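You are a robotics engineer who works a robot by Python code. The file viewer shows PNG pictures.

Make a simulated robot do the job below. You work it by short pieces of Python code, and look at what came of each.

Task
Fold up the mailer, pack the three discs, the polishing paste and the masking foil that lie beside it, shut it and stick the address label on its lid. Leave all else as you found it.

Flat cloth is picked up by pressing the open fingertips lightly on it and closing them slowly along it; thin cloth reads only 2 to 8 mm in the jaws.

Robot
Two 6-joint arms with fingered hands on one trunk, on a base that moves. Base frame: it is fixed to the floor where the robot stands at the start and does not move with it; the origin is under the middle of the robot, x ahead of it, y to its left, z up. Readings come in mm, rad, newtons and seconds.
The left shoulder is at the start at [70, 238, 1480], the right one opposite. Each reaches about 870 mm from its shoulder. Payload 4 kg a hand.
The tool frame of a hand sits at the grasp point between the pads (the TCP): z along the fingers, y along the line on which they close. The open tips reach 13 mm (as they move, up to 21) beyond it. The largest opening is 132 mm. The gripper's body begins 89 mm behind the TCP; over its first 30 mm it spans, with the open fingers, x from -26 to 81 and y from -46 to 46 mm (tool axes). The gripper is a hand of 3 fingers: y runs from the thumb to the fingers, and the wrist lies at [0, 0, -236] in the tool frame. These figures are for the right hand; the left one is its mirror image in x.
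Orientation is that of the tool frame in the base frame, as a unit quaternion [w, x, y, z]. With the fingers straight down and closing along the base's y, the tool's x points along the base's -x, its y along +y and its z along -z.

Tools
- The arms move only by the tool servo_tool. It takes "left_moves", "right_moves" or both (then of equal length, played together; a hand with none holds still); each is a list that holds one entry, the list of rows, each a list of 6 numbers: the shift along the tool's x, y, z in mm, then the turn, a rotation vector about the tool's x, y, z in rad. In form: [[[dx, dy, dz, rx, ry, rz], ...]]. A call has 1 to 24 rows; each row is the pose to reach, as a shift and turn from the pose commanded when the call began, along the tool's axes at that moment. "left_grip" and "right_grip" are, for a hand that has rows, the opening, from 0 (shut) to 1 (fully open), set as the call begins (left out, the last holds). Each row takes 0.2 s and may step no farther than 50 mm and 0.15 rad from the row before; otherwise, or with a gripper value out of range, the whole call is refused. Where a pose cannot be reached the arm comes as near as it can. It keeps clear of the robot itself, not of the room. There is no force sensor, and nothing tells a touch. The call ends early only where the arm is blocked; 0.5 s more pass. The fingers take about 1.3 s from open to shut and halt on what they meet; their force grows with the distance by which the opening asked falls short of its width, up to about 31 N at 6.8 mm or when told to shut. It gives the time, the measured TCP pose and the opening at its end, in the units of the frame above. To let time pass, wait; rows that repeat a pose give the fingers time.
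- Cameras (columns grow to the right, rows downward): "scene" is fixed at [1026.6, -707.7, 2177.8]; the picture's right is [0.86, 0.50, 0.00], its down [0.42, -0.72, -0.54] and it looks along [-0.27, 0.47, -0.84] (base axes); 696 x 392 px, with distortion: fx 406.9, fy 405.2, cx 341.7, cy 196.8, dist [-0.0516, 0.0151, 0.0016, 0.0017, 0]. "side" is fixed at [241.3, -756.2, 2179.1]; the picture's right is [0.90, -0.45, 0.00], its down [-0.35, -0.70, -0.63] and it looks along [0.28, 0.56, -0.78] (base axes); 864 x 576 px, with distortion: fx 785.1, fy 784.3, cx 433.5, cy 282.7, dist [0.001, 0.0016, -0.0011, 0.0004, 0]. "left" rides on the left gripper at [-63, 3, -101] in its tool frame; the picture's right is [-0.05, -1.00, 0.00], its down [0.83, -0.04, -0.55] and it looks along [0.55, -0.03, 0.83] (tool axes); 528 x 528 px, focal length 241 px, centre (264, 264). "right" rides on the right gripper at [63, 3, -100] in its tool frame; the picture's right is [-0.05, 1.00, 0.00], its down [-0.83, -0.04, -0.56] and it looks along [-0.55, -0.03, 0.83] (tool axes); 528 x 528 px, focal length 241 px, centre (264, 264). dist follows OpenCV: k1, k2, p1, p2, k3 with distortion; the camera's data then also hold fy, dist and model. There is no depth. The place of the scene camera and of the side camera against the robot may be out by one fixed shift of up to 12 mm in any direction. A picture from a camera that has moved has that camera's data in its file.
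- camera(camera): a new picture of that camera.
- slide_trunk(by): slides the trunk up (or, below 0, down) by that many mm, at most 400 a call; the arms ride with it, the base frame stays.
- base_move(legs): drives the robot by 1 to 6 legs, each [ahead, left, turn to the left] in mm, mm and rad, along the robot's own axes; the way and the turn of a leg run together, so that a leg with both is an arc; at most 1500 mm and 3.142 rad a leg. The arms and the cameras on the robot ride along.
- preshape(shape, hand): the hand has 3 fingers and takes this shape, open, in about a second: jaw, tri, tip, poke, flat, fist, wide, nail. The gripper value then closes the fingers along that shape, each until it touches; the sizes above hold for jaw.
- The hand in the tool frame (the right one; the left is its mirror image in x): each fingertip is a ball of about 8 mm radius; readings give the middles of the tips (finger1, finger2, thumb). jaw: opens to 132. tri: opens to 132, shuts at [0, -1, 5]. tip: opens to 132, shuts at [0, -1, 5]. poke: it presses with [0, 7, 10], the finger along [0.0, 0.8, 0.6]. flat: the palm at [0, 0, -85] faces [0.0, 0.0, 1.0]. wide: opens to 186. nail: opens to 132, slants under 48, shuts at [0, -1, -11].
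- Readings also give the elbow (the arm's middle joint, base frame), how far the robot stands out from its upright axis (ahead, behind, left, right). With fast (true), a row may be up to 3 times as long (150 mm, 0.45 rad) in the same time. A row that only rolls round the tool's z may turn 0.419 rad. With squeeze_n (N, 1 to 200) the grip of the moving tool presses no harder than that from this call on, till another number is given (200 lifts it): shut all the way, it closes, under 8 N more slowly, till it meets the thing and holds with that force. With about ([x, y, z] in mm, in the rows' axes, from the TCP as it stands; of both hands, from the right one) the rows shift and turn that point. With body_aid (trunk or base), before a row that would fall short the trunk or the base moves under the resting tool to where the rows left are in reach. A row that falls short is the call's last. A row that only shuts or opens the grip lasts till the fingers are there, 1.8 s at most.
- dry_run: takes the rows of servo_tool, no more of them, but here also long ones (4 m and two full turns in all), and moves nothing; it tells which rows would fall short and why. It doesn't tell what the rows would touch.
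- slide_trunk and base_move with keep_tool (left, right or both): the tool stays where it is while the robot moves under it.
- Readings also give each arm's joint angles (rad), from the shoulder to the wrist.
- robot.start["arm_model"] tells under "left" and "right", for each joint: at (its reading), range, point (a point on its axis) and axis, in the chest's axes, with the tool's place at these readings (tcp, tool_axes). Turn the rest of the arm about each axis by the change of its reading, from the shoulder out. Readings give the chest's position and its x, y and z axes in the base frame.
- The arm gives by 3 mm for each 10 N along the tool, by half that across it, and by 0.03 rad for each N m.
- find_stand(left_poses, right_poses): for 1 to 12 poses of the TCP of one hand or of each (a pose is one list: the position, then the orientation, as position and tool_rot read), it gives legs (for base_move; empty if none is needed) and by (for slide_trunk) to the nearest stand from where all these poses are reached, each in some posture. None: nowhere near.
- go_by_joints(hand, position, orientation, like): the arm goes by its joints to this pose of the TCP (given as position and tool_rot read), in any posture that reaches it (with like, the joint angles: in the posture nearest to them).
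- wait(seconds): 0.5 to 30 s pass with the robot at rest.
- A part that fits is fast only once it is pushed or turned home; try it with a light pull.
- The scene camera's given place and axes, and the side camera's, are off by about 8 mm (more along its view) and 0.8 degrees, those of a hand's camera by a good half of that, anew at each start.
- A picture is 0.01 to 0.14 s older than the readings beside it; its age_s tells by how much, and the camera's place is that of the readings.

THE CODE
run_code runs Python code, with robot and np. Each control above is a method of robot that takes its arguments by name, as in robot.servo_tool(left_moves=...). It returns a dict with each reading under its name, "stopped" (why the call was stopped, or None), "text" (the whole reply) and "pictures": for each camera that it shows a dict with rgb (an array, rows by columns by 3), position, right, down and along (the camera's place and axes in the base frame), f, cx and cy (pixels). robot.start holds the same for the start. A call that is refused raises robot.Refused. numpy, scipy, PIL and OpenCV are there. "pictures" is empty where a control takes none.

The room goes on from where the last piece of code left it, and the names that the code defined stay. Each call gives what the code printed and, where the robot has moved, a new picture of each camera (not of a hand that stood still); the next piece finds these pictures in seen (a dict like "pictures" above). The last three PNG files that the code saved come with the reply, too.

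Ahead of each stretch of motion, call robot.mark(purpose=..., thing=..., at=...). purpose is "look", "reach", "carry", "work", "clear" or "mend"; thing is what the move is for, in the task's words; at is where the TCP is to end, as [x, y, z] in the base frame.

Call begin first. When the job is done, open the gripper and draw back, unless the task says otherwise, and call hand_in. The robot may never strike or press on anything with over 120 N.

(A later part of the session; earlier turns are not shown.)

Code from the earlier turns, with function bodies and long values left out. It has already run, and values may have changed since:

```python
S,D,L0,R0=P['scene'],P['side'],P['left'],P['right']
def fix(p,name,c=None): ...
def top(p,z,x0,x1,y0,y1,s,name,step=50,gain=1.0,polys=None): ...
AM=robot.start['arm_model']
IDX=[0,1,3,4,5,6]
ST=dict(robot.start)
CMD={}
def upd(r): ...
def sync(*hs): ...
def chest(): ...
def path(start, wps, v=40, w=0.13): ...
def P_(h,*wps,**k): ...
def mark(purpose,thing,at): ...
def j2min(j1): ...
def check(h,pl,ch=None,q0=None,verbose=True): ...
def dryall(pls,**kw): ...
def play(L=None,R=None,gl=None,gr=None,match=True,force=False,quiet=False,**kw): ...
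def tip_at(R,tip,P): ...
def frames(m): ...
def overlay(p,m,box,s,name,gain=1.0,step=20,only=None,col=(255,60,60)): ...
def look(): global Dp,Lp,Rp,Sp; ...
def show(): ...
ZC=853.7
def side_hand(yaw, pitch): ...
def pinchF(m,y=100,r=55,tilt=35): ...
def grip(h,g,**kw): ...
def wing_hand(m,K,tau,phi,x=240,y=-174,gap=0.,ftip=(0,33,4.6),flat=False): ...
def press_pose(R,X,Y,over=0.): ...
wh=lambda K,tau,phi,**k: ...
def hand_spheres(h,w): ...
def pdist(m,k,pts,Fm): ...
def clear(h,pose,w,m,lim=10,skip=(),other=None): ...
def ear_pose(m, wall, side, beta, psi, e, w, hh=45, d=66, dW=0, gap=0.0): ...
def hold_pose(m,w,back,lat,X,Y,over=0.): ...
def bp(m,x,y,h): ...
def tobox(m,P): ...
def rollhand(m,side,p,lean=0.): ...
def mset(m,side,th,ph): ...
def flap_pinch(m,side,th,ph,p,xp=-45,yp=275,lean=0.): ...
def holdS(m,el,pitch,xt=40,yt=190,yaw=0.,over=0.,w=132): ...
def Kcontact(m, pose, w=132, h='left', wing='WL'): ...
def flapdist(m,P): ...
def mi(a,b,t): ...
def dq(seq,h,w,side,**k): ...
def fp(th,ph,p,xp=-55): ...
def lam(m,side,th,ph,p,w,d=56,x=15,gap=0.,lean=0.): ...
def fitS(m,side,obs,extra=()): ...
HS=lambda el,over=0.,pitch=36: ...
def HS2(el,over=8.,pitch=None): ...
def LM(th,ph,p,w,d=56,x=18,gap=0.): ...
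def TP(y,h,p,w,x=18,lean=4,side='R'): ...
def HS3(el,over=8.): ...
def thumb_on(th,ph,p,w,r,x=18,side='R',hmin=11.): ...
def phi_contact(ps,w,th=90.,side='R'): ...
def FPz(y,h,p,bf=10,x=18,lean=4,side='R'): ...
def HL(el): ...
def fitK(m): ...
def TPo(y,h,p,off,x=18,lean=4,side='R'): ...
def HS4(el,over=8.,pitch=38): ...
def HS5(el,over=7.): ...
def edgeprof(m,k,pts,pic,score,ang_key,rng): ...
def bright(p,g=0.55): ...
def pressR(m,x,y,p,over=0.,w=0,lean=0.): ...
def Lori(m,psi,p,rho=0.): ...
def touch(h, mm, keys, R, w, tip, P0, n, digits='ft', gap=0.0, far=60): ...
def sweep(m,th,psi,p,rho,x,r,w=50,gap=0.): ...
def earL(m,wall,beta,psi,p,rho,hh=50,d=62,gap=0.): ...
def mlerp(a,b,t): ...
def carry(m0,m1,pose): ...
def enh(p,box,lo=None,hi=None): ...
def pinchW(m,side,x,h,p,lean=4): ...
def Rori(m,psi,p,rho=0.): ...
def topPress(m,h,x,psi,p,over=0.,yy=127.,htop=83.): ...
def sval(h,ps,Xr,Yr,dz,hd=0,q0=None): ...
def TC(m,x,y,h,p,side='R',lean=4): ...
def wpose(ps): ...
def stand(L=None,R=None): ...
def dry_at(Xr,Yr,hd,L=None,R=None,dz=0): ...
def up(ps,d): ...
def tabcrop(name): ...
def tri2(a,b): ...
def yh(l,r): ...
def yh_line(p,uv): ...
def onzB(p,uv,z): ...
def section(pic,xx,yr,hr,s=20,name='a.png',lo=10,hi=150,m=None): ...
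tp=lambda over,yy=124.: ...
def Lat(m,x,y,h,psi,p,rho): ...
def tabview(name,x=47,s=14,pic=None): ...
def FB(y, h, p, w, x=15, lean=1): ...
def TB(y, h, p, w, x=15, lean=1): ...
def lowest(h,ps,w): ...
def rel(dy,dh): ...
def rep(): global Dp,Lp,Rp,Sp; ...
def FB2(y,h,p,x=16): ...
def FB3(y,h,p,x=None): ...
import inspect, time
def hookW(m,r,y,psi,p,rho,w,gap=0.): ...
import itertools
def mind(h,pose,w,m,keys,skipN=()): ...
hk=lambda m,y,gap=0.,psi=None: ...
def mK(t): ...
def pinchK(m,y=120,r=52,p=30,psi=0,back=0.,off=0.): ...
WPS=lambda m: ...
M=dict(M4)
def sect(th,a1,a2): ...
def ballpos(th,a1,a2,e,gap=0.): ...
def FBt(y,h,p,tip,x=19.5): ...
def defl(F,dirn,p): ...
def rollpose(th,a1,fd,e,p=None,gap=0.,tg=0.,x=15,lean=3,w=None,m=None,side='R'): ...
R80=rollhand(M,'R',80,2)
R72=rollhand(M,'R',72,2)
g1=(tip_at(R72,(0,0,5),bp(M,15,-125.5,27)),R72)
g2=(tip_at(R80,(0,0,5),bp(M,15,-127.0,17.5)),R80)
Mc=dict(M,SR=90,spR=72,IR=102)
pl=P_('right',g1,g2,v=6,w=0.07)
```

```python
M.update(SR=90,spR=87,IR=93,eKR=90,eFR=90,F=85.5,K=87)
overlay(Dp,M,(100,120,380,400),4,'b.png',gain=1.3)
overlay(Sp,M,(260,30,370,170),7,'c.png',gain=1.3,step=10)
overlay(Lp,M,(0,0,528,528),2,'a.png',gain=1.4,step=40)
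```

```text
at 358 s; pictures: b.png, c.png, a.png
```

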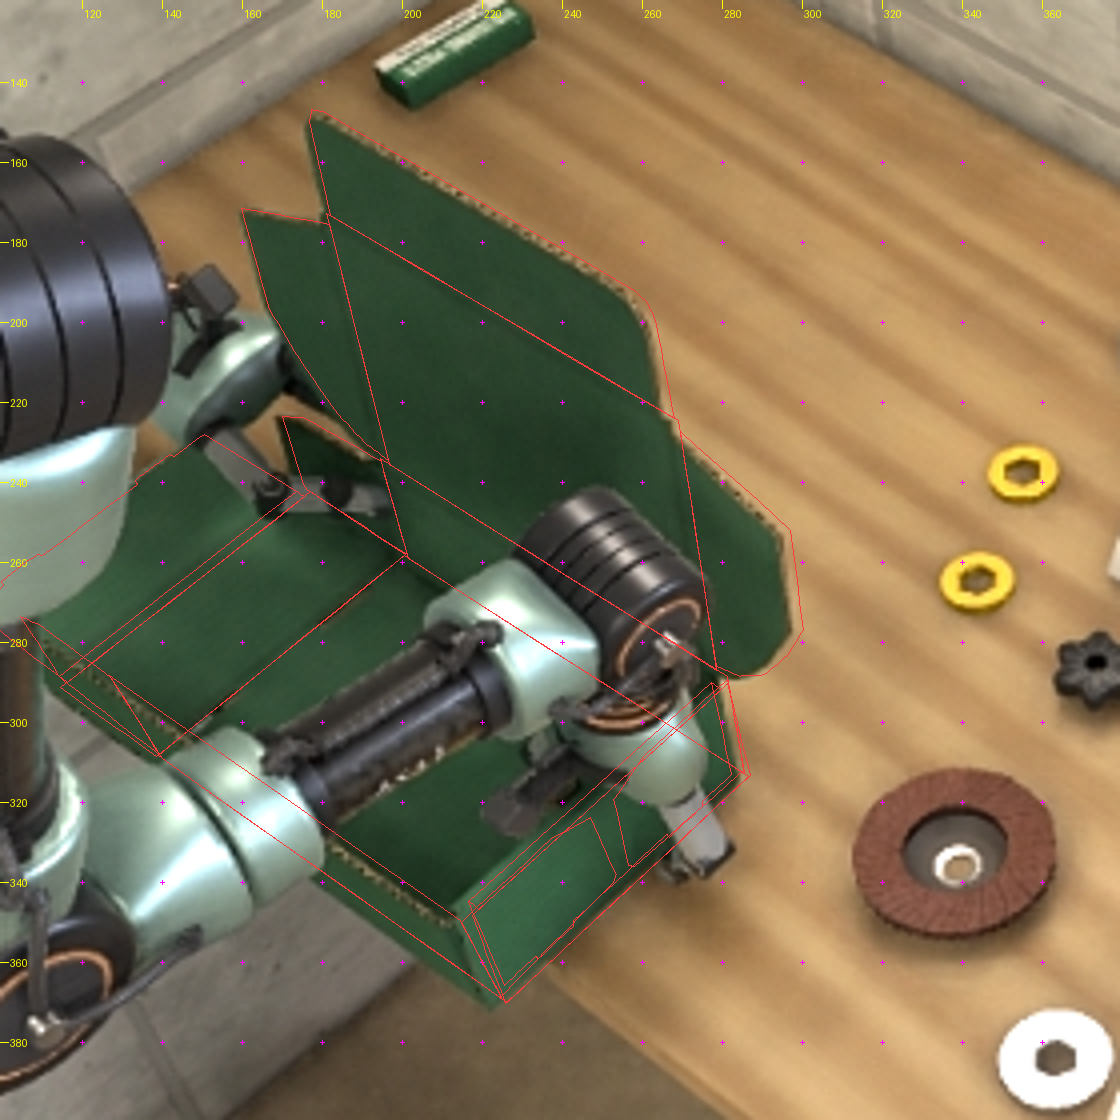

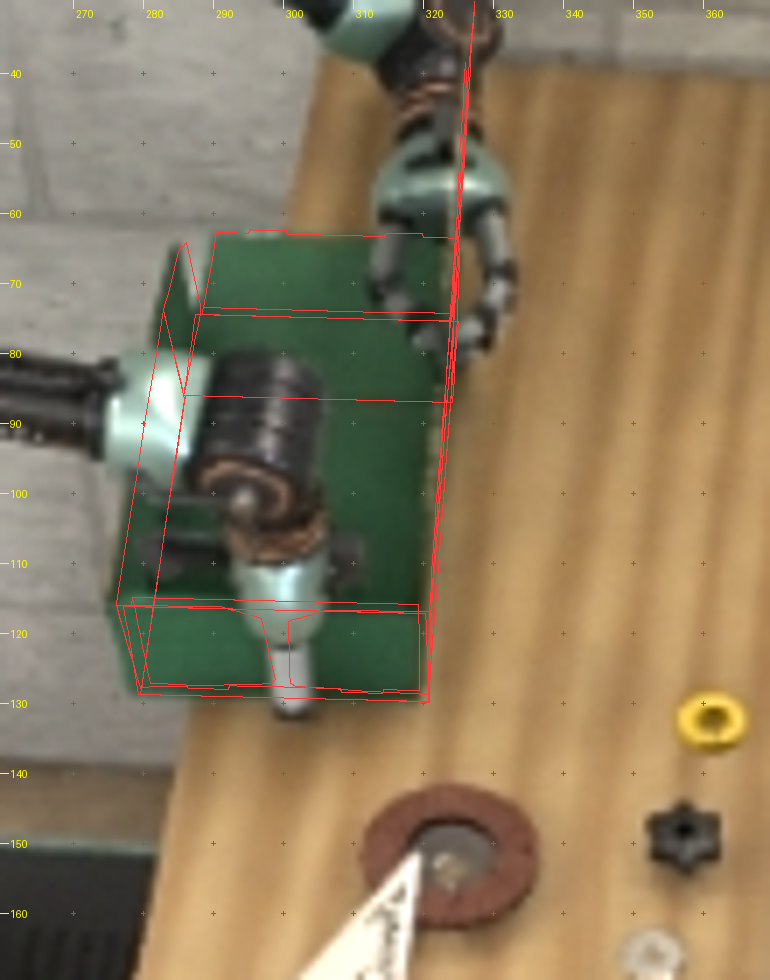

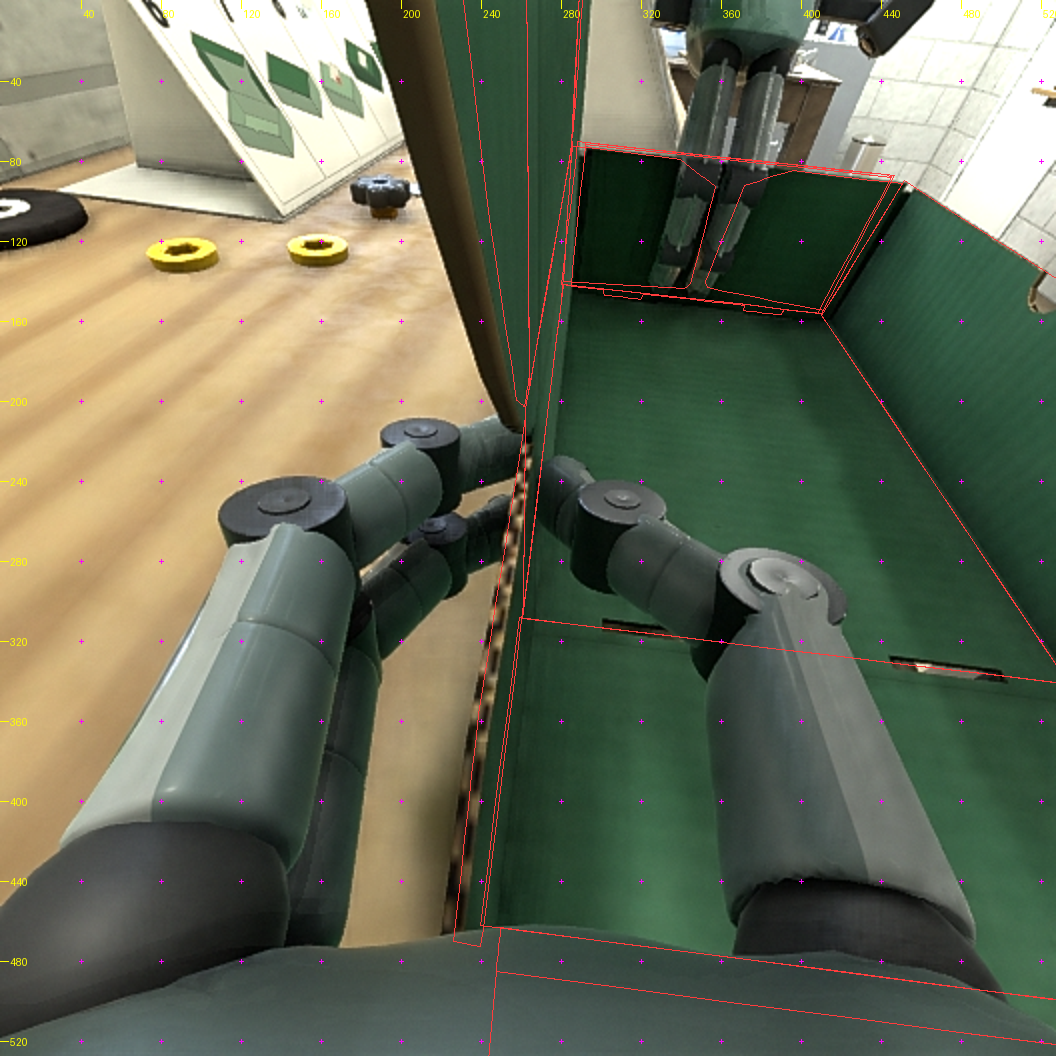

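```python
M.update(x=403,y=229.5,rz=2.0,WL=0.5,lid=-0.5)
def leftplan(m,W2=70,r=138):
    out=[]
    for b,psi,p in ((0,-15,38),(25,-10,38),(55,-3,38),(85,5,37),(115,13,36),(130,17,36)):
        ps,mm,who,off=earL(m,'K',b,psi,p,80,48,62); out.append(('K%d'%b,ps,mm,0))
    m2=dict(m,eKL=80)
    for b,psi,p in ((0,15,38),(25,10,38),(55,4,39),(85,0,40),(115,-6,41),(130,-9,42)):
        ps,mm,who,off=earL(m2,'F',b,psi,p,80,48,62); out.append(('F%d'%b,ps,mm,0))
    m3=dict(m,eKL=88,eFL=88)
    for th,psi,p,rho,x,rr in ((0,50,15,0,-70,r),(20,35,13,5,-66,r-3),(40,25,10,25,-55,r-3),(60,12,6,55,-35,r-2),(80,4,3,85,-10,r),(90,0,2,90,0,r)):
        ps,mm,who,off=sweep(m3,th,psi,p,rho,x,rr,w=W2); out.append(('S%d'%th,ps,mm,W2))
    for s in ((90,40,165,57,None),(90,75,185,56,None),(90,92,197,55,64),(90,93,215,54,70),(90,93,238,53,74)):
        ps,mm,info=rollpose(*s,w=W2,m=m3,side='L',x=10); out.append(('R%d'%s[2],ps,mm,W2))
    mm=dict(m3,SL=90,spL=90,IL=90)
    for p in (72,78): out.append(('P%d'%p,pinchW(mm,'L',10,20,p,2),mm,9))
    return out
def evalL(m,Xr,Yr,dz=0,helper=None,verbose=True):
    ch=(np.array([Xr,Yr,1479.+dz]),np.eye(3)); q=np.array(ST['left_joint angles'])
    for nm,ps,mm,w in leftplan(m):
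        e,ym,q=check('left',[ps],ch=ch,q0=q,verbose=False)
        d=np.linalg.norm(ps[0]-ps[1][:,2]*236-ch[0]-[66,238,0]); rg=np.array(AM['left']['range'])
        cl=[c for c in clear('left',ps,w,mm,lim=3,other=('right',helper,30) if helper else None) if 'tip' not in c or 'bench' in c]
        print('%-5s e%.0f Ymax %.0f d %.0f s %.2f mar %.2f'%(nm,e,ym,d,q[1]-j2min(q[0]),np.minimum(q-rg[:,0],rg[:,1]-q)[IDX].min()),cl)
for Yb,Xr,Yr in ((229.5,128,244),(185,128,190)):
    m=dict(M,y=Yb); H=pressR(m,5,-8,46,8,w=30)
    print('BOX',Yb,'stand',Xr,Yr,'helper',clear('right',H,30,m,lim=6),np.round(sval('right',H,Xr,Yr,0)[:3],2)); evalL(m,Xr,Yr,helper=H)
```

```text
BOX 229.5 stand 128 244 helper ['base:ttip -9', 'spR:palm 5', 'IR:palm 5', 'bench:ttip -7'] [ 0.  -0.   0.2]
K0    e0 Ymax 672 d 574 s 0.41 mar 0.38 []
K25   e0 Ymax 676 d 547 s 0.45 mar 0.45 []
K55   e0 Ymax 662 d 512 s 0.46 mar 0.59 []
K85   e0 Ymax 635 d 487 s 0.41 mar 0.66 []
K115  e0 Ymax 603 d 474 s 0.30 mar 0.55 []
K130  e0 Ymax 587 d 470 s 0.25 mar 0.50 []
F0    e0 Ymax 684 d 448 s 0.57 mar 0.30 ['eFL:fmid 0']
F25   e0 Ymax 689 d 454 s 0.58 mar 0.42 ['eFL:fdist -0']
F55   e0 Ymax 671 d 457 s 0.52 mar 0.56 []
F85   e0 Ymax 635 d 457 s 0.40 mar 0.65 []
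F115  e0 Ymax 601 d 458 s 0.30 mar 0.55 []
F130  e0 Ymax 582 d 456 s 0.24 mar 0.49 []
S0    e0 Ymax 669 d 612 s 0.37 mar 0.34 ['IL:fmid -0']
S20   e0 Ymax 718 d 579 s 0.50 mar 0.51 ['IL:fmid -0']
S40   e0 Ymax 735 d 564 s 0.56 mar 0.53 []
S60   e0 Ymax 734 d 565 s 0.56 mar 0.52 []
S80   e0 Ymax 698 d 569 s 0.48 mar 0.41 []
S90   e0 Ymax 675 d 573 s 0.42 mar 0.36 []
R165  e0 Ymax 568 d 413 s 0.19 mar 0.44 []
R185  e0 Ymax 534 d 415 s 0.09 mar 0.34 []
R197  e0 Ymax 506 d 412 s -0.01 mar 0.24 []
R215  e0 Ymax 491 d 416 s -0.07 mar 0.18 []
R238  e0 Ymax 489 d 423 s -0.07 mar 0.18 []
P72   e0 Ymax 495 d 432 s -0.04 mar 0.21 ['spL:fprox 1']
P78   e0 Ymax 471 d 430 s -0.14 mar 0.12 []
BOX 185 stand 128 190 helper ['base:ttip -9', 'spR:palm 5', 'IR:palm 5', 'bench:ttip -7'] [ 0.  -0.1  0.2]
K0    e0 Ymax 627 d 576 s 0.43 mar 0.37 []
K25   e0 Ymax 632 d 549 s 0.47 mar 0.45 []
K55   e0 Ymax 617 d 515 s 0.48 mar 0.59 []
K85   e0 Ymax 590 d 489 s 0.43 mar 0.68 []
K115  e0 Ymax 559 d 475 s 0.33 mar 0.58 []
K130  e0 Ymax 542 d 471 s 0.28 mar 0.53 []
F0    e0 Ymax 639 d 451 s 0.60 mar 0.29 ['eFL:fmid 0']
F25   e0 Ymax 644 d 457 s 0.61 mar 0.42 ['eFL:fdist -0']
F55   e0 Ymax 625 d 459 s 0.55 mar 0.56 []
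F85   e0 Ymax 591 d 458 s 0.43 mar 0.65 []
F115  e0 Ymax 557 d 459 s 0.33 mar 0.58 []
F130  e0 Ymax 538 d 457 s 0.27 mar 0.52 []
S0    e0 Ymax 624 d 614 s 0.39 mar 0.33 ['IL:fmid -0']
S20   e0 Ymax 674 d 582 s 0.52 mar 0.50 ['IL:fmid -0']
S40   e0 Ymax 690 d 567 s 0.58 mar 0.54 []
S60   e0 Ymax 689 d 568 s 0.58 mar 0.50 []
S80   e0 Ymax 654 d 571 s 0.49 mar 0.40 []
S90   e0 Ymax 631 d 576 s 0.44 mar 0.35 []
R165  e0 Ymax 527 d 413 s 0.23 mar 0.48 []
R185  e0 Ymax 493 d 415 s 0.12 mar 0.38 []
R197  e0 Ymax 462 d 411 s 0.03 mar 0.28 []
R215  e0 Ymax 446 d 414 s -0.03 mar 0.22 []
R238  e0 Ymax 445 d 422 s -0.03 mar 0.22 []
P72   e0 Ymax 452 d 431 s -0.00 mar 0.25 ['spL:fprox 1']
P78   e0 Ymax 426 d 429 s -0.10 mar 0.15 []
at 358 s; pictures: none, as the robot has not moved
```

```python
def scan(m,LP,H,Xs,Ys,dzs):
    out=[]; rg=np.array(AM['left']['range'])
    for Xr,Yr,dz in itertools.product(Xs,Ys,dzs):
        ch=(np.array([Xr,Yr,1479.+dz]),np.eye(3)); q=np.array([0.1,0.3,0,1.3,1.3,-1.4,-1.7]); smin=9;dmax=0;ymax=0;emax=0;mar=9
        for nm,ps,mm,w in LP:
            e,ym,q=check('left',[ps],ch=ch,q0=q,verbose=False)
            smin=min(smin,q[1]-j2min(q[0])); dmax=max(dmax,np.linalg.norm(ps[0]-ps[1][:,2]*236-ch[0]-[66,238,0])); ymax=max(ymax,ym); emax=max(emax,e); mar=min(mar,np.minimum(q-rg[:,0],rg[:,1]-q)[IDX].min())
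        h=sval('right',H,Xr,Yr,dz); dh=np.linalg.norm(H[0]-H[1][:,2]*236-ch[0]-[66,-238,0])
        out.append((Xr,Yr,dz,round(smin,2),round(dmax),round(ymax),round(emax),round(mar,2),round(h[1],2),round(dh)))
    return out
m=dict(M,y=200); LP=[x for x in leftplan(m) if x[0] in ('K0','K130','F0','F130','S0','S40','S60','S90','R185','R215','P78')]; H=pressR(m,5,-12,46,8,w=30)
t0=time.time()
for r in scan(m,LP,H,(-60,-20,20,60),(180,195),(-60,-110,-160)): print(r)
print(time.time()-t0)
```

```text
(-60, 180, -60, np.float64(0.04), 679, 706, 118, np.float64(0.0), np.float64(-0.05), 563)
(-60, 180, -110, np.float64(0.03), 653, 718, 143, np.float64(0.0), np.float64(-0.08), 531)
(-60, 180, -160, np.float64(0.01), 630, 732, 0, np.float64(0.08), np.float64(-0.11), 502)
(-60, 195, -60, np.float64(0.0), 675, 706, 121, np.float64(0.0), np.float64(-0.02), 561)
(-60, 195, -110, np.float64(-0.02), 649, 717, 147, np.float64(0.0), np.float64(-0.05), 529)
(-60, 195, -160, np.float64(-0.04), 626, 730, 0, np.float64(0.08), np.float64(-0.07), 499)
(-20, 180, -60, np.float64(0.03), 647, 713, 129, np.float64(0.0), np.float64(-0.08), 535)
(-20, 180, -110, np.float64(0.01), 620, 709, 0, np.float64(0.2), np.float64(-0.11), 501)
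(-20, 180, -160, np.float64(-0.02), 595, 764, 0, np.float64(0.05), np.float64(-0.15), 470)
(-20, 195, -60, np.float64(-0.02), 644, 713, 133, np.float64(0.0), np.float64(-0.04), 533)
(-20, 195, -110, np.float64(-0.05), 616, 708, 0, np.float64(0.2), np.float64(-0.07), 498)
(-20, 195, -160, np.float64(-0.08), 592, 761, 0, np.float64(0.05), np.float64(-0.11), 467)
(20, 180, -60, np.float64(0.01), 616, 705, 0, np.float64(0.26), np.float64(-0.11), 508)
(20, 180, -110, np.float64(-0.02), 588, 729, 0, np.float64(0.19), np.float64(-0.15), 473)
(20, 180, -160, np.float64(-0.05), 562, 797, 0, np.float64(0.03), np.float64(-0.2), 439)
(20, 195, -60, np.float64(-0.04), 613, 705, 0, np.float64(0.21), np.float64(-0.07), 506)
(20, 195, -110, np.float64(-0.08), 584, 728, 0, np.float64(0.17), np.float64(-0.11), 470)
(20, 195, -160, np.float64(-0.12), 558, 793, 0, np.float64(0.03), np.float64(-0.15), 436)
(60, 180, -60, np.float64(-0.01), 587, 705, 0, np.float64(0.24), np.float64(-0.14), 484)
(60, 180, -110, np.float64(-0.05), 557, 747, 0, np.float64(0.19), np.float64(-0.19), 446)
(60, 180, -160, np.float64(-0.09), 529, 808, 84, np.float64(0.0), np.float64(-0.25), 411)
(60, 195, -60, np.float64(-0.07), 583, 705, 0, np.float64(0.18), np.float64(-0.09), 481)
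(60, 195, -110, np.float64(-0.12), 552, 745, 0, np.float64(0.13), np.float64(-0.14), 443)
(60, 195, -160, np.float64(-0.18), 525, 822, 51, np.float64(0.0), np.float64(-0.2), 407)
11.255919933319092
at 358 s; pictures: none, as the robot has not moved
```

```python
H=pressR(M,15,-6,46,8,w=30)
Hup=(H[0]+np.array([0,-8,32.]),H[1])
r1=(tip_at(rollhand(M,'R',72,2),(0,0,5),bp(M,15,-126,62)),rollhand(M,'R',72,2))
r2=(tip_at(rollhand(M,'R',62,1),(0,0,5),bp(M,15,-112,112)),rollhand(M,'R',62,1))
r3=(tip_at(rollhand(M,'R',52,0),(0,0,5),bp(M,15,-55,105)),rollhand(M,'R',52,0))
Rpl=P_('right',r1+(22,),r2,r3,Hup,H+(9,),v=32)
for ps in Rpl: print(np.round(tobox(M,ps[0])),clear('right',ps,30,M,lim=6,other=('left',CMD['left'],3)),np.round(sval('right',ps,128,244,0)[:3],2))
print(dryall({'right':Rpl})[:200])
def earfit(m,pose,w,k):
    # smallest ear angle at which the hand does not cut the ear (coming from above)
    Sx,N=hand_spheres('left',w); pts=Sx[:,:3]@pose[1].T+pose[0]; who=None
    sel=[i for i,n in enumerate(N) if n[0]==('f' if k=='eKL' else 't')]
    for b in range(170,-1,-2):
        d=pdist(dict(m,**{k:b}),k,pts[sel],frames(dict(m,**{k:b})))-Sx[sel,3]
        if d.min()<0: return b,N[sel[d.argmin()]]
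    return None,None
E=[(88,175,56,3,20,0,132),(50,190,52,14,24,0,132),(5,194,50,24,26,0,132),(-38,192,48,29,27,0,132),(-30,180,48,18,27,0,132),(-10,168,47,7,26,0,132),(0,150,47,0,25,0,70),(0,125,47,0,25,0,70),(0,103,47,0,25,0,70)]
ch=chest(); q=None
for e in E:
    ps=Lat(M,*e[:6]); w=e[6]; bk=earfit(M,ps,w,'eKL'); bf=earfit(M,ps,w,'eFL')
    mm=dict(M,eKL=(bk[0] or 0)+2,eFL=(bf[0] or 0)+2)
    er,ym,q=check('left',[ps],q0=q,verbose=False)
    tb=[np.round(tobox(M,ps[0]+ps[1]@np.array(t))).tolist() for t in ([12,w/2+8.5,5],[-12,w/2+8.5,5],[0,-w/2-8.5,4])]
    print(e,bk,bf,tb,clear('left',ps,w,mm,lim=6,other=('right',H,30)),'Ymax %.0f s %.2f j6 %.2f'%(ym,q[1]-j2min(q[0]),q[5]))
```

```text
[  18. -129.   37.] [] [ 0.  -0.   0.2]
[  16. -128.   52.] [] [0.  0.  0.3]
[  15. -128.   67.] [] [0.  0.1 0.3]
[  15. -121.   92.] ['eKR:ttip 5', 'SR:ttip -1', 'spR:ttip -1', 'IR:ttip 6'] [0.  0.1 0.4]
[  15. -114.  116.] [] [0.  0.2 0.3]
[ 15. -86. 113.] [] [0.  0.1 0.3]
[ 15. -58. 109.] [] [0.  0.1 0.3]
[ 15. -39.  90.] [] [0.  0.  0.3]
[ 15. -19.  71.] [] [ 0.  -0.   0.2]
[15.  0. 52.] [] [ 0.  -0.   0.2]
[15.  2. 44.] [] [ 0.  -0.   0.2]
[15.  4. 36.] [] [ 0.  -0.   0.2]
[15.  6. 28.] ['base:ttip -1', 'bench:ttip 1'] [ 0.  -0.   0.2]
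[15.  8. 20.] ['base:ttip -9', 'bench:ttip -7'] [ 0.  -0.   0.2]
right hand would fall short: row 11, 12, 13, 14 (row 11: the arm would meet the robot's body; short by 8.0 mm and 0.0 rad; no clear posture reaches the last pose from here; it does with the base 71.0 
(88, 175, 56, 3, 20, 0, 132) (None, None) (None, None) [[162.0, 178.0, 43.0], [163.0, 170.0, 66.0], [14.0, 167.0, 55.0]] [] Ymax 691 s 0.44 j6 -1.46
(50, 190, 52, 14, 24, 0, 132) (None, None) (66, 'ttip') [[122.0, 208.0, 39.0], [125.0, 199.0, 61.0], [-21.0, 168.0, 50.0]] ['eFL:ttip 0'] Ymax 691 s 0.50 j6 -1.22
(5, 194, 50, 24, 26, 0, 132) (14, 'ftip') (56, 'ttip') [[73.0, 225.0, 37.0], [77.0, 215.0, 59.0], [-62.0, 160.0, 48.0]] ['eFL:ttip 0', 'eKL:ftip 0'] Ymax 677 s 0.51 j6 -0.99
(-38, 192, 48, 29, 27, 0, 132) (None, None) (0, 'ttip') [[27.0, 229.0, 35.0], [32.0, 219.0, 56.0], [-101.0, 153.0, 46.0]] ['eFL:ttip 0'] Ymax 663 s 0.50 j6 -0.87
(-30, 180, 48, 18, 27, 0, 132) (42, 'ftip') (6, 'tmid') [[41.0, 204.0, 35.0], [44.0, 194.0, 56.0], [-100.0, 154.0, 46.0]] ['eFL:ttip 1', 'eKL:ftip 1'] Ymax 668 s 0.50 j6 -1.05
(-10, 168, 47, 7, 26, 0, 132) (46, 'ftip') (38, 'ttip') [[64.0, 178.0, 34.0], [65.0, 167.0, 56.0], [-84.0, 155.0, 45.0]] ['eFL:ttip 0', 'eKL:ftip 1'] Ymax 669 s 0.47 j6 -1.26
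(0, 150, 47, 0, 25, 0, 70) (86, 'ftip') (80, 'ttip') [[44.0, 151.0, 34.0], [43.0, 140.0, 56.0], [-44.0, 146.0, 45.0]] ['eFL:ttip 0', 'eKL:ftip 1'] Ymax 656 s 0.42 j6 -1.39
(0, 125, 47, 0, 25, 0, 70) (116, 'ftip') (110, 'ttip') [[43.0, 126.0, 34.0], [44.0, 115.0, 56.0], [-44.0, 121.0, 45.0]] ['eFL:ttip 1', 'eKL:ftip 2'] Ymax 631 s 0.36 j6 -1.38
(0, 103, 47, 0, 25, 0, 70) (134, 'ftip') (130, 'ttip') [[44.0, 104.0, 34.0], [44.0, 93.0, 56.0], [-44.0, 99.0, 45.0]] ['eFL:ttip 1', 'eKL:ftip 1'] Ymax 609 s 0.31 j6 -1.38
at 358 s; pictures: scene, side
```

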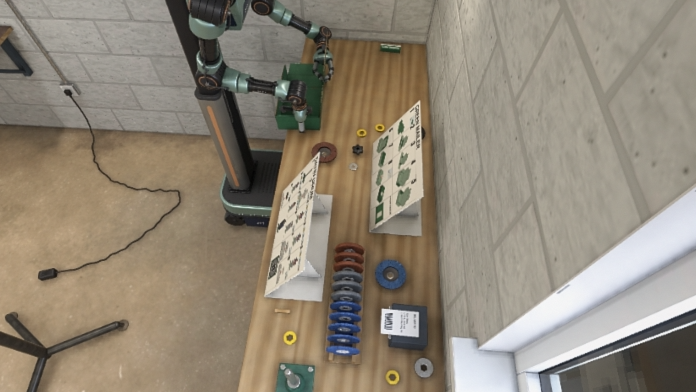

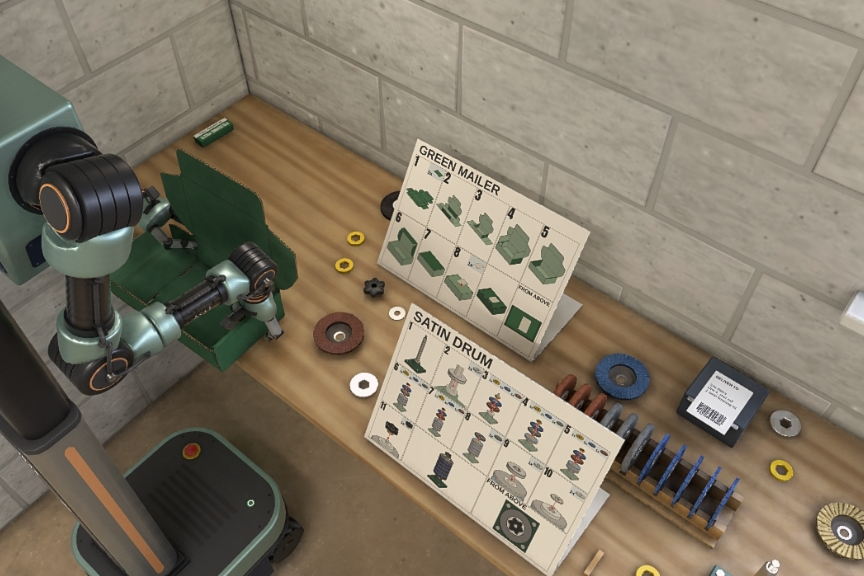

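```python
def pressR2(m,x,y,p,rho,psi=0,over=0.):
    R=Rori(m,psi,p,rho); T_=np.array([[12,-1,3.],[-12,-1,3.],[0,0,1.5]])@R.T; k=np.argmin(T_[:,2]); P=bp(m,x,y,0); P[2]=ZC+7.7-over
    return P-T_[k],R
print(np.round(Rori(M,0,46,90)-rollhand(M,'R',46,0),2).tolist(), np.round(Rori(M,0,46,0)[:,0],2))
res=[]
for rho,p,y in itertools.product((0,20,35,50,65),(40,44,48,52,56,60),range(-60,11,10)):
    H=pressR2(M,12,y,p,rho,0,3)
    c=mind('right',H,0,M,['SR','spR','IR','F','K','lid','WR']); cb=mind('right',H,0,M,['base'],('ftip','ttip','fdist','tdist'))
    if c<5 or cb<2: continue
    res.append((round(sval('right',H,128,244,0)[1],3),rho,p,y,round(c),round(cb),np.round(tobox(M,H[0]-H[1][:,2]*236)).tolist()))
for r in sorted(res,reverse=True)[:12]: print(r)
E=[(88,175,56,0,20,0,132),(50,186,52,-12,24,0,132),(5,192,50,-24,26,0,132),(-38,194,48,-29,27,0,132),(-32,180,48,-18,27,0,132),(-10,168,47,-7,26,0,132),(0,150,47,0,25,0,70),(0,125,47,0,25,0,70),(0,103,47,0,25,0,70)]
q=None
for e in E:
    ps=Lat(M,*e[:6]); w=e[6]; bk=earfit(M,ps,w,'eKL'); bf=earfit(M,ps,w,'eFL')
    mm=dict(M,eKL=(bk[0] or 0)+2,eFL=0 if e[0]>-33 and e[3]<-20 or e[0]>0 else (bf[0] or 0)+2)
    er,ym,q=check('left',[ps],q0=q,verbose=False)
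    tb=[np.round(tobox(M,ps[0]+ps[1]@np.array(t))).tolist() for t in ([12,w/2+8.5,5],[-12,w/2+8.5,5],[0,-w/2-8.5,4])]
    print(e,bk,bf,tb,clear('left',ps,w,mm,lim=6),'e %.0f Ymax %.0f s %.2f j6 %.2f'%(er,ym,q[1]-j2min(q[0]),q[5]))
```

```text
[[0.0, 0.0, 0.0], [0.0, -0.0, 0.0], [0.0, 0.0, 0.0]] [-0.   0.7  0.7]
(np.float64(0.017), 0, 52, -40, 7, 9, [13.0, -178.0, 201.0])
(np.float64(0.0), 0, 56, -50, 9, 10, [13.0, -174.0, 210.0])
(np.float64(-0.019), 0, 60, -60, 7, 11, [13.0, -169.0, 218.0])
(np.float64(-0.03), 20, 56, -40, 8, 13, [9.0, -164.0, 210.0])
(np.float64(-0.03), 0, 56, -40, 10, 10, [13.0, -164.0, 210.0])
(np.float64(-0.031), 50, 44, 10, 8, 3, [3.0, -156.0, 178.0])
(np.float64(-0.039), 35, 52, -20, 5, 9, [6.0, -159.0, 200.0])
(np.float64(-0.046), 50, 48, 0, 9, 4, [3.0, -154.0, 189.0])
(np.float64(-0.05), 20, 60, -50, 9, 14, [9.0, -159.0, 218.0])
(np.float64(-0.05), 0, 60, -50, 16, 11, [13.0, -159.0, 218.0])
(np.float64(-0.057), 65, 52, -10, 6, 2, [2.0, -152.0, 198.0])
(np.float64(-0.058), 35, 56, -30, 9, 10, [6.0, -155.0, 209.0])
(88, 175, 56, 0, 20, 0, 132) (None, None) (None, None) [[162.0, 174.0, 43.0], [162.0, 166.0, 66.0], [14.0, 171.0, 55.0]] [] e 0 Ymax 691 s 0.44 j6 -1.51
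(50, 186, 52, -12, 24, 0, 132) (None, None) (None, None) [[123.0, 171.0, 39.0], [121.0, 161.0, 61.0], [-24.0, 198.0, 50.0]] [] e 0 Ymax 692 s 0.44 j6 -1.65
(5, 192, 50, -24, 26, 0, 132) (58, 'ftip') (18, 'ttip') [[73.0, 162.0, 37.0], [69.0, 153.0, 59.0], [-65.0, 219.0, 48.0]] ['eKL:ftip 0'] e 0 Ymax 681 s 0.43 j6 -1.78
(-38, 194, 48, -29, 27, 0, 132) (80, 'ftip') (None, None) [[28.0, 159.0, 35.0], [22.0, 149.0, 56.0], [-105.0, 227.0, 46.0]] ['eKL:ftip 2'] e 0 Ymax 672 s 0.43 j6 -1.82
(-32, 180, 48, -18, 27, 0, 132) (80, 'ftip') (8, 'tmid') [[39.0, 158.0, 35.0], [36.0, 148.0, 56.0], [-104.0, 200.0, 46.0]] ['eFL:tmid 1', 'eKL:ftip 2'] e 0 Ymax 673 s 0.45 j6 -1.65
(-10, 168, 47, -7, 26, 0, 132) (68, 'ftip') (24, 'tmid') [[64.0, 160.0, 34.0], [63.0, 149.0, 56.0], [-84.0, 174.0, 45.0]] ['eFL:tmid 0', 'eKL:ftip 0'] e 0 Ymax 671 s 0.45 j6 -1.50
(0, 150, 47, 0, 25, 0, 70) (86, 'ftip') (80, 'ttip') [[44.0, 151.0, 34.0], [43.0, 140.0, 56.0], [-44.0, 146.0, 45.0]] ['eFL:ttip 0', 'eKL:ftip 1'] e 0 Ymax 656 s 0.42 j6 -1.39
(0, 125, 47, 0, 25, 0, 70) (116, 'ftip') (110, 'ttip') [[43.0, 126.0, 34.0], [44.0, 115.0, 56.0], [-44.0, 121.0, 45.0]] ['eFL:ttip 1', 'eKL:ftip 2'] e 0 Ymax 631 s 0.36 j6 -1.38
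(0, 103, 47, 0, 25, 0, 70) (134, 'ftip') (130, 'ttip') [[44.0, 104.0, 34.0], [44.0, 93.0, 56.0], [-44.0, 99.0, 45.0]] ['eFL:ttip 1', 'eKL:ftip 1'] e 0 Ymax 609 s 0.31 j6 -1.38
at 358 s; pictures: none, as the robot has not moved
```

```python
sync('right')
H=pressR2(M,14,-40,52,0,0,6.5); Hup=pressR2(M,14,-42,53,0,0,-14)
Ra=rollhand(M,'R',72,2); r1=(tip_at(Ra,(0,0,5),bp(M,15,-128,66)),Ra)
Rb=Rori(M,0,65,75); r2=(tip_at(Rb,(0,0,5),bp(M,15,-126,112)),Rb)
Rc=Rori(M,0,58,15); r3=(tip_at(Rc,(0,0,5),bp(M,12,-72,92)),Rc)
Rp1=P_('right',r1+(25,),r2,v=30); Rp2=path(Rp1[-1],[r3,Hup,H+(7,)],v=28)
for i,ps in enumerate(Rp1+Rp2): print(np.round(tobox(M,ps[0])),clear('right',ps,34 if i<len(Rp1)+2 else 0,M,lim=6,other=('left',CMD['left'],3)),np.round(sval('right',ps,128,244,0)[:3],2))
print(dryall({'right':Rp1+Rp2})[:200]); check('right',Rp1+Rp2)
```

```text
[  17. -129.   48.] [] [0.  0.  0.3]
[  15. -130.   71.] [] [0.  0.1 0.3]
[  15. -129.   86.] [] [0.  0.1 0.3]
[  15. -129.  101.] [] [0.  0.1 0.3]
[  15. -128.  117.] [] [0.  0.2 0.3]
[  15. -122.  114.] [] [0.  0.2 0.3]
[  14. -116.  112.] [] [0.  0.1 0.3]
[  14. -110.  110.] [] [0.  0.1 0.3]
[  14. -104.  108.] [] [0.  0.1 0.3]
[ 13. -98. 105.] [] [0.  0.1 0.3]
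[ 13. -92. 103.] [] [0.  0.1 0.3]
[ 13. -87. 101.] [] [0.  0.1 0.3]
[ 12. -81.  98.] [] [0.  0.1 0.3]
[ 12. -75.  96.] [] [0.  0.1 0.3]
[ 13. -61.  75.] [] [0.  0.  0.3]
[ 14. -48.  53.] [] [0.  0.  0.3]
[ 15. -34.  32.] [] [0.  0.  0.2]
[ 15. -34.  25.] ['base:ftip 5'] [0.  0.  0.3]
[ 15. -33.  19.] ['base:ftip -2', 'bench:ftip 1'] [0.  0.  0.3]
[ 15. -32.  12.] ['base:ftip -8', 'SR:clip 4', 'spR:clip 4', 'IR:palm 5', 'bench:ftip -6'] [0.  0.  0.3]
every row is in reach
right fingertips at the last pose, as now bent (base frame): [[320.0, 372.0, 867.0], [327.0, 355.0, 852.0], [278.0, 341.0, 860.0]]
right n 20 ikerr 0.0 margin 0.26 self 0.01 |j6|>1.37 jump 0.13 armYmax 125 armZmin 996 q [-0.3, -0.13, 0.0, 1.59, 0.56, -1.37, -0.2]
at 358 s; pictures: scene, side
```

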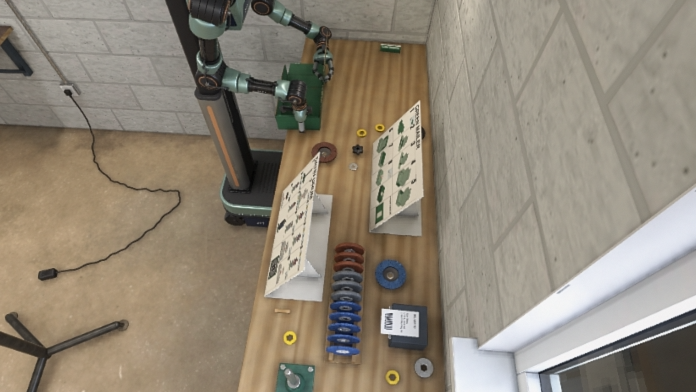

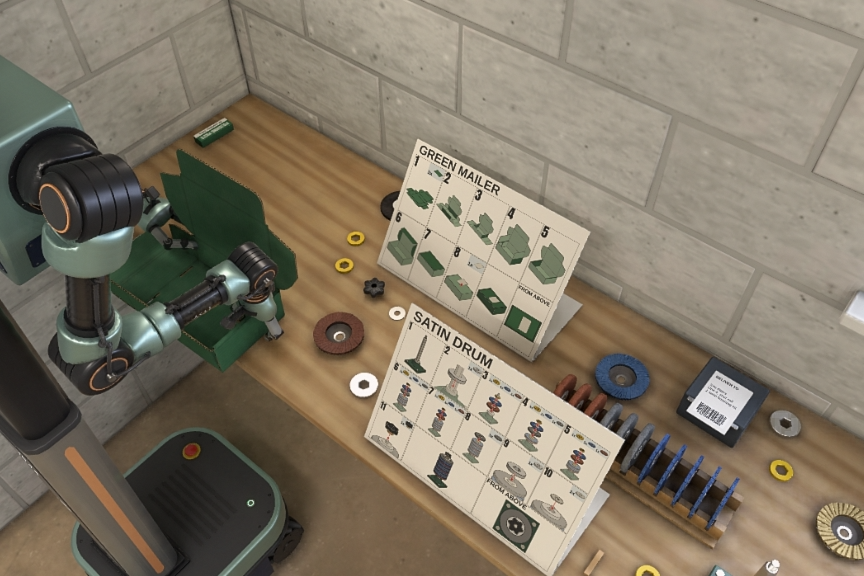

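```python
mark('clear','mailer',Rp1[-1][0])
play(R=Rp1)
sync('right')
look(); overlay(Lp,M,(270,50,470,180),6,'a.png',gain=2.4,step=10,only=['base'])
Rp2=P_('right',r3,Hup,H+(7,),v=28,w=0.145)
mark('reach','mailer',H[0])
play(R=Rp2,gr=0,squeeze_n=200)
rep()
```

```text
left p [486.1 361.3 908.9] cmd-meas [-0.6  1.1 -0.6] dang 0.2 w 0.0 q [-0.052, 0.209, 0.0, 1.04, 1.6, -1.426, -0.546]
right p [422.8 101.4 968.5] cmd-meas [-0.3  0.6  0.9] dang 0.2 w 33.1 q [-0.374, 0.028, 0.0, 2.08, 0.464, -1.7, -1.264]
chest [ 128.4  243.9 1479.6] [0.01, 0.06, 0.26]
Traceback (most recent call last):
  File "code237", line 5, in <module>
    look(); overlay(Lp,M,(270,50,470,180),6,'a.png',gain=2.4,step=10,only=['base'])
    ~~~~^^
  File "code24", line 55, in look
    Lp,Rp,Dp,Sp=cam('left'),cam('right'),cam('side'),cam('scene')
                ~~~^^^^^^^^
  File "code7", line 80, in cam
    r=robot.camera(camera=n); return fix(r['pictures'][n],n)
                                     ~~~^^^^^^^^^^^^^^^^^^^^
  File "code4", line 6, in fix
    R=Rc(p); q=dict(p);
TypeError: 'numpy.ndarray' object is not callable
at 359 s; pictures: scene, right, side
```

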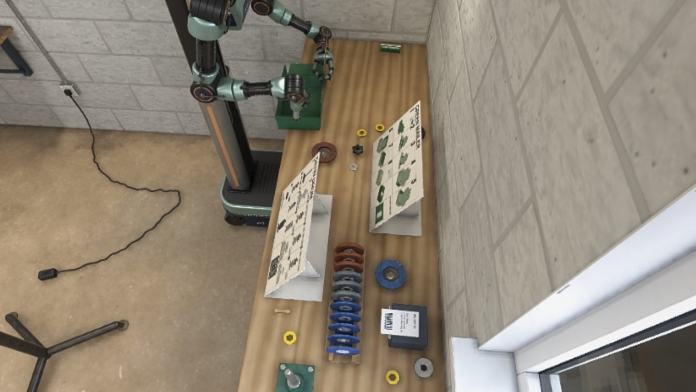

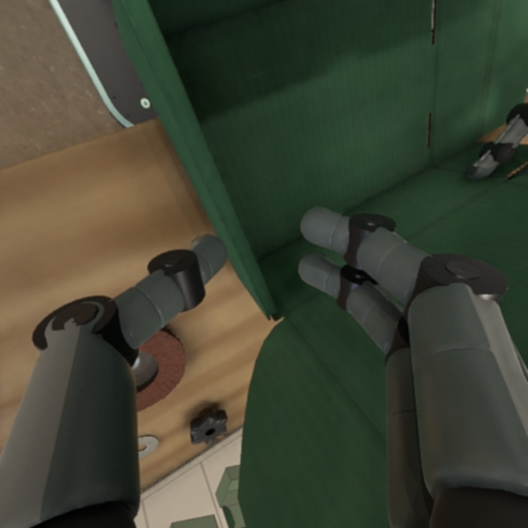

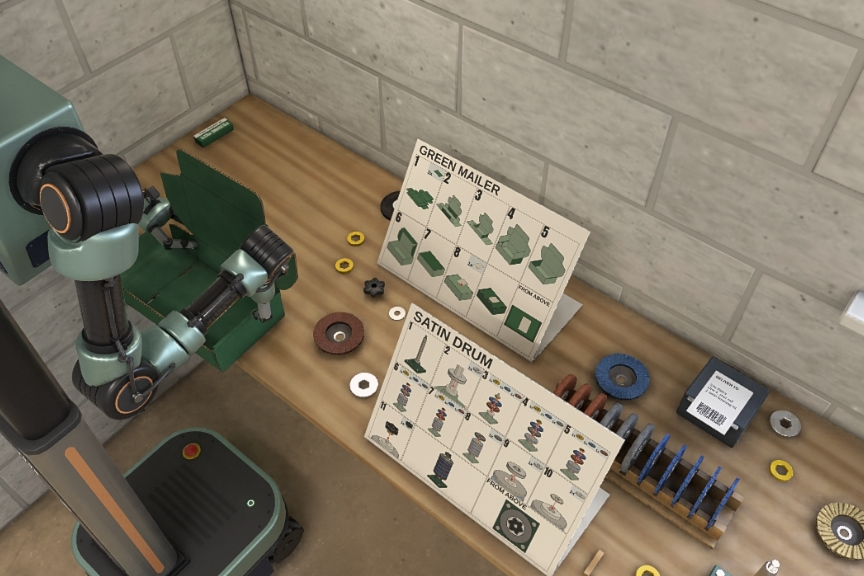

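```python
import types
fns={k:v for k,v in globals().items() if isinstance(v,types.FunctionType)}
used=set()
def names(co):
    s=set(co.co_names)
    for c in co.co_consts:
        if isinstance(c,types.CodeType): s|=names(c)
    return s
use={}
for k,f in fns.items():
    for n in names(f.__code__):
        if n in globals() and n not in fns and not isinstance(globals()[n],types.ModuleType): use.setdefault(n,[]).append(k)
for n,v in use.items(): print(n,type(globals()[n]).__name__,v[:6])
print(sorted(fns))
```

```text
T ndarray ['ray', 'proj', 'ortho', 'tips', 'fix', 'B2W']
Rc ndarray ['ray', 'proj', 'ortho', 'fix', 'BA', 'sample']
Rot type ['Rq', 'fix', 'fk', 'ik', 'rx', 'ry']
CAL dict ['fix', 'BA']
x tuple ['BA', 'ik', 'fit', 'fitS']
ZTV float64 ['BA']
OBS dict ['BA', 'add']
KN list ['BA']
PICS dict ['BA']
PT dict ['BA']
RB ndarray ['B2W', 'W2B', 'meas', 'chest', 'wpose']
AM dict ['fk', 'ik', 'check', 'evalp', 'sval', 'evalL']
IDX list ['ik', 'check', 'evalp', 'sval', 'evalL', 'scan']
ST dict ['upd', 'meas', 'chest', 'check', 'show', 'robot_pose']
CMD dict ['sync', 'show', 'play', 'P_', 'dry', 'dryall']
robot Robot ['play', 'mark', 'cam', 'drive', 'dry', 'dryall']
TH float64 ['robot_pose']
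XF float ['fw']
ZT float ['fw', 'clear']
PAN dict ['frames', 'overlay', 'pdist', 'clear', 'flapdist']
Sp dict ['look']
Dp dict ['look']
Rp dict ['look', 'yh']
Lp dict ['look', 'yh', 'tabcrop', 'tabview']
M dict ['at', 'wh', 'dq', 'fp', 'HS', 'HS2']
RR3 ndarray ['fwp']
A_ float ['fwp', 'wingpt', 'pinchF', 'ear_pose']
TH_N ndarray ['fwp']
MT dict ['wingpt']
ZC float ['press_pose', 'hold_pose', 'pressR', 'pressR2']
c_ list ['pdist', 'section', 'rollpose']
ppL ndarray ['dq']
RL ndarray ['dq']
offL ndarray ['HL']
yb ndarray ['HS5', 'rel']
zb ndarray ['rel']
R0_ ndarray ['rel']
p0 ndarray ['rel']
xf float64 ['FB3']
HK dict ['hk']
W int ['rollpose']
['B2W', 'BA', 'FB', 'FB2', 'FB3', 'FBt', 'FPz', 'HL', 'HS', 'HS2', 'HS3', 'HS4', 'HS5', 'HT', 'Kcontact', 'Kd', 'LM', 'Lat', 'Lori', 'P_', 'Rori', 'Rq', 'TB', 'TC', 'TP', 'TPo', 'W2B', 'WPS', 'add', 'ang', 'at', 'ballpos', 'bp', 'bright', 'btips', 'cam', 'carry', 'check', 'chest', 'clear', 'crop', 'defl', 'down', 'dq', 'drive', 'dry', 'dry_at', 'dryall', 'earL', 'ear_pose', 'earfit', 'edgeprof', 'enh', 'evalL', 'evalp', 'fastproj', 'fit', 'fitK', 'fitS', 'fix', 'fk', 'flap_pinch', 'flapdist', 'fn', 'fp', 'frames', 'fw', 'fwp', 'gcrop', 'grip', 'hand_spheres', 'hinge', 'hk', 'holdS', 'hold_pose', 'hookW', 'ik', 'interp', 'intool', 'j2min', 'lam', 'least_squares', 'leftplan', 'look', 'lowest', 'mK', 'mark', 'meas', 'mi', 'mind', 'mirror', 'mlerp', 'mp', 'mset', 'onz', 'onzB', 'ori', 'ortho', 'overlay', 'path', 'pdist', 'phi_contact', 'pinchF', 'pinchK', 'pinchW', 'play', 'pose_q', 'pressR', 'pressR2', 'press_pose', 'proj', 'raw', 'ray', 'rel', 'rep', 'robot_pose', 'rollhand', 'rollpose', 'rows', 'rx', 'ry', 'rz', 'sample', 'scan', 'sect', 'section', 'seglen', 'show', 'side_hand', 'stand', 'stretch', 'sval', 'sweep', 'sync', 'tabcrop',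 'tabview', 'thumb_on', 'tip_at', 'tips', 'tobox', 'top', 'topPress', 'touch', 'tp', 'tri', 'tri2', 'unit', 'up', 'upd', 'wh', 'wing_hand', 'wingpt', 'wpose', 'yh', 'yh_line']
at 359 s; pictures: none, as the robot has not moved
```

```python
def Rc(p): return np.array([p['right'],p['down'],p['along']],float)
D=fix(robot.start['pictures']['side'],'side')
print(type(S),type(L0),type(R0), type(up), type(top))
look(); overlay(Lp,M,(270,50,470,180),6,'a.png',gain=2.4,step=10,only=['base'])
Rp2=P_('right',r3,Hup,H+(7,),v=28,w=0.145)
mark('reach','mailer',H[0])
play(R=Rp2,gr=0,squeeze_n=200)
rep()
overlay(Rp,M,(0,0,528,528),2,'b.png',gain=1.4,step=40)
```

```text
<class 'dict'> <class 'dict'> <class 'dict'> <class 'function'> <class 'function'>
left p [485.8 361.9 908.8] cmd-meas [-0.3  0.5 -0.5] dang 0.2 w 0.0 q [-0.052, 0.208, 0.0, 1.037, 1.6, -1.426, -0.548]
right p [422.6 198.8 870.7] cmd-meas [-3.5 -1.1 -6. ] dang 0.2 w 0.1 q [-0.309, -0.131, 0.0, 1.613, 0.55, -1.379, -0.197]
chest [ 127.1  246.1 1479.2] [-0.05, 0.04, 0.27]
[[18.6, -20.0, 23.1], [15.8, -41.1, 10.1], [20.8, -31.8, 18.4]] [[12.2, 0.1, 2.8], [-12.4, -2.7, 0.1], [0.0, 2.3, -0.7]] 0.1
at 362 s; pictures: scene, right, side, a.png, b.png
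```

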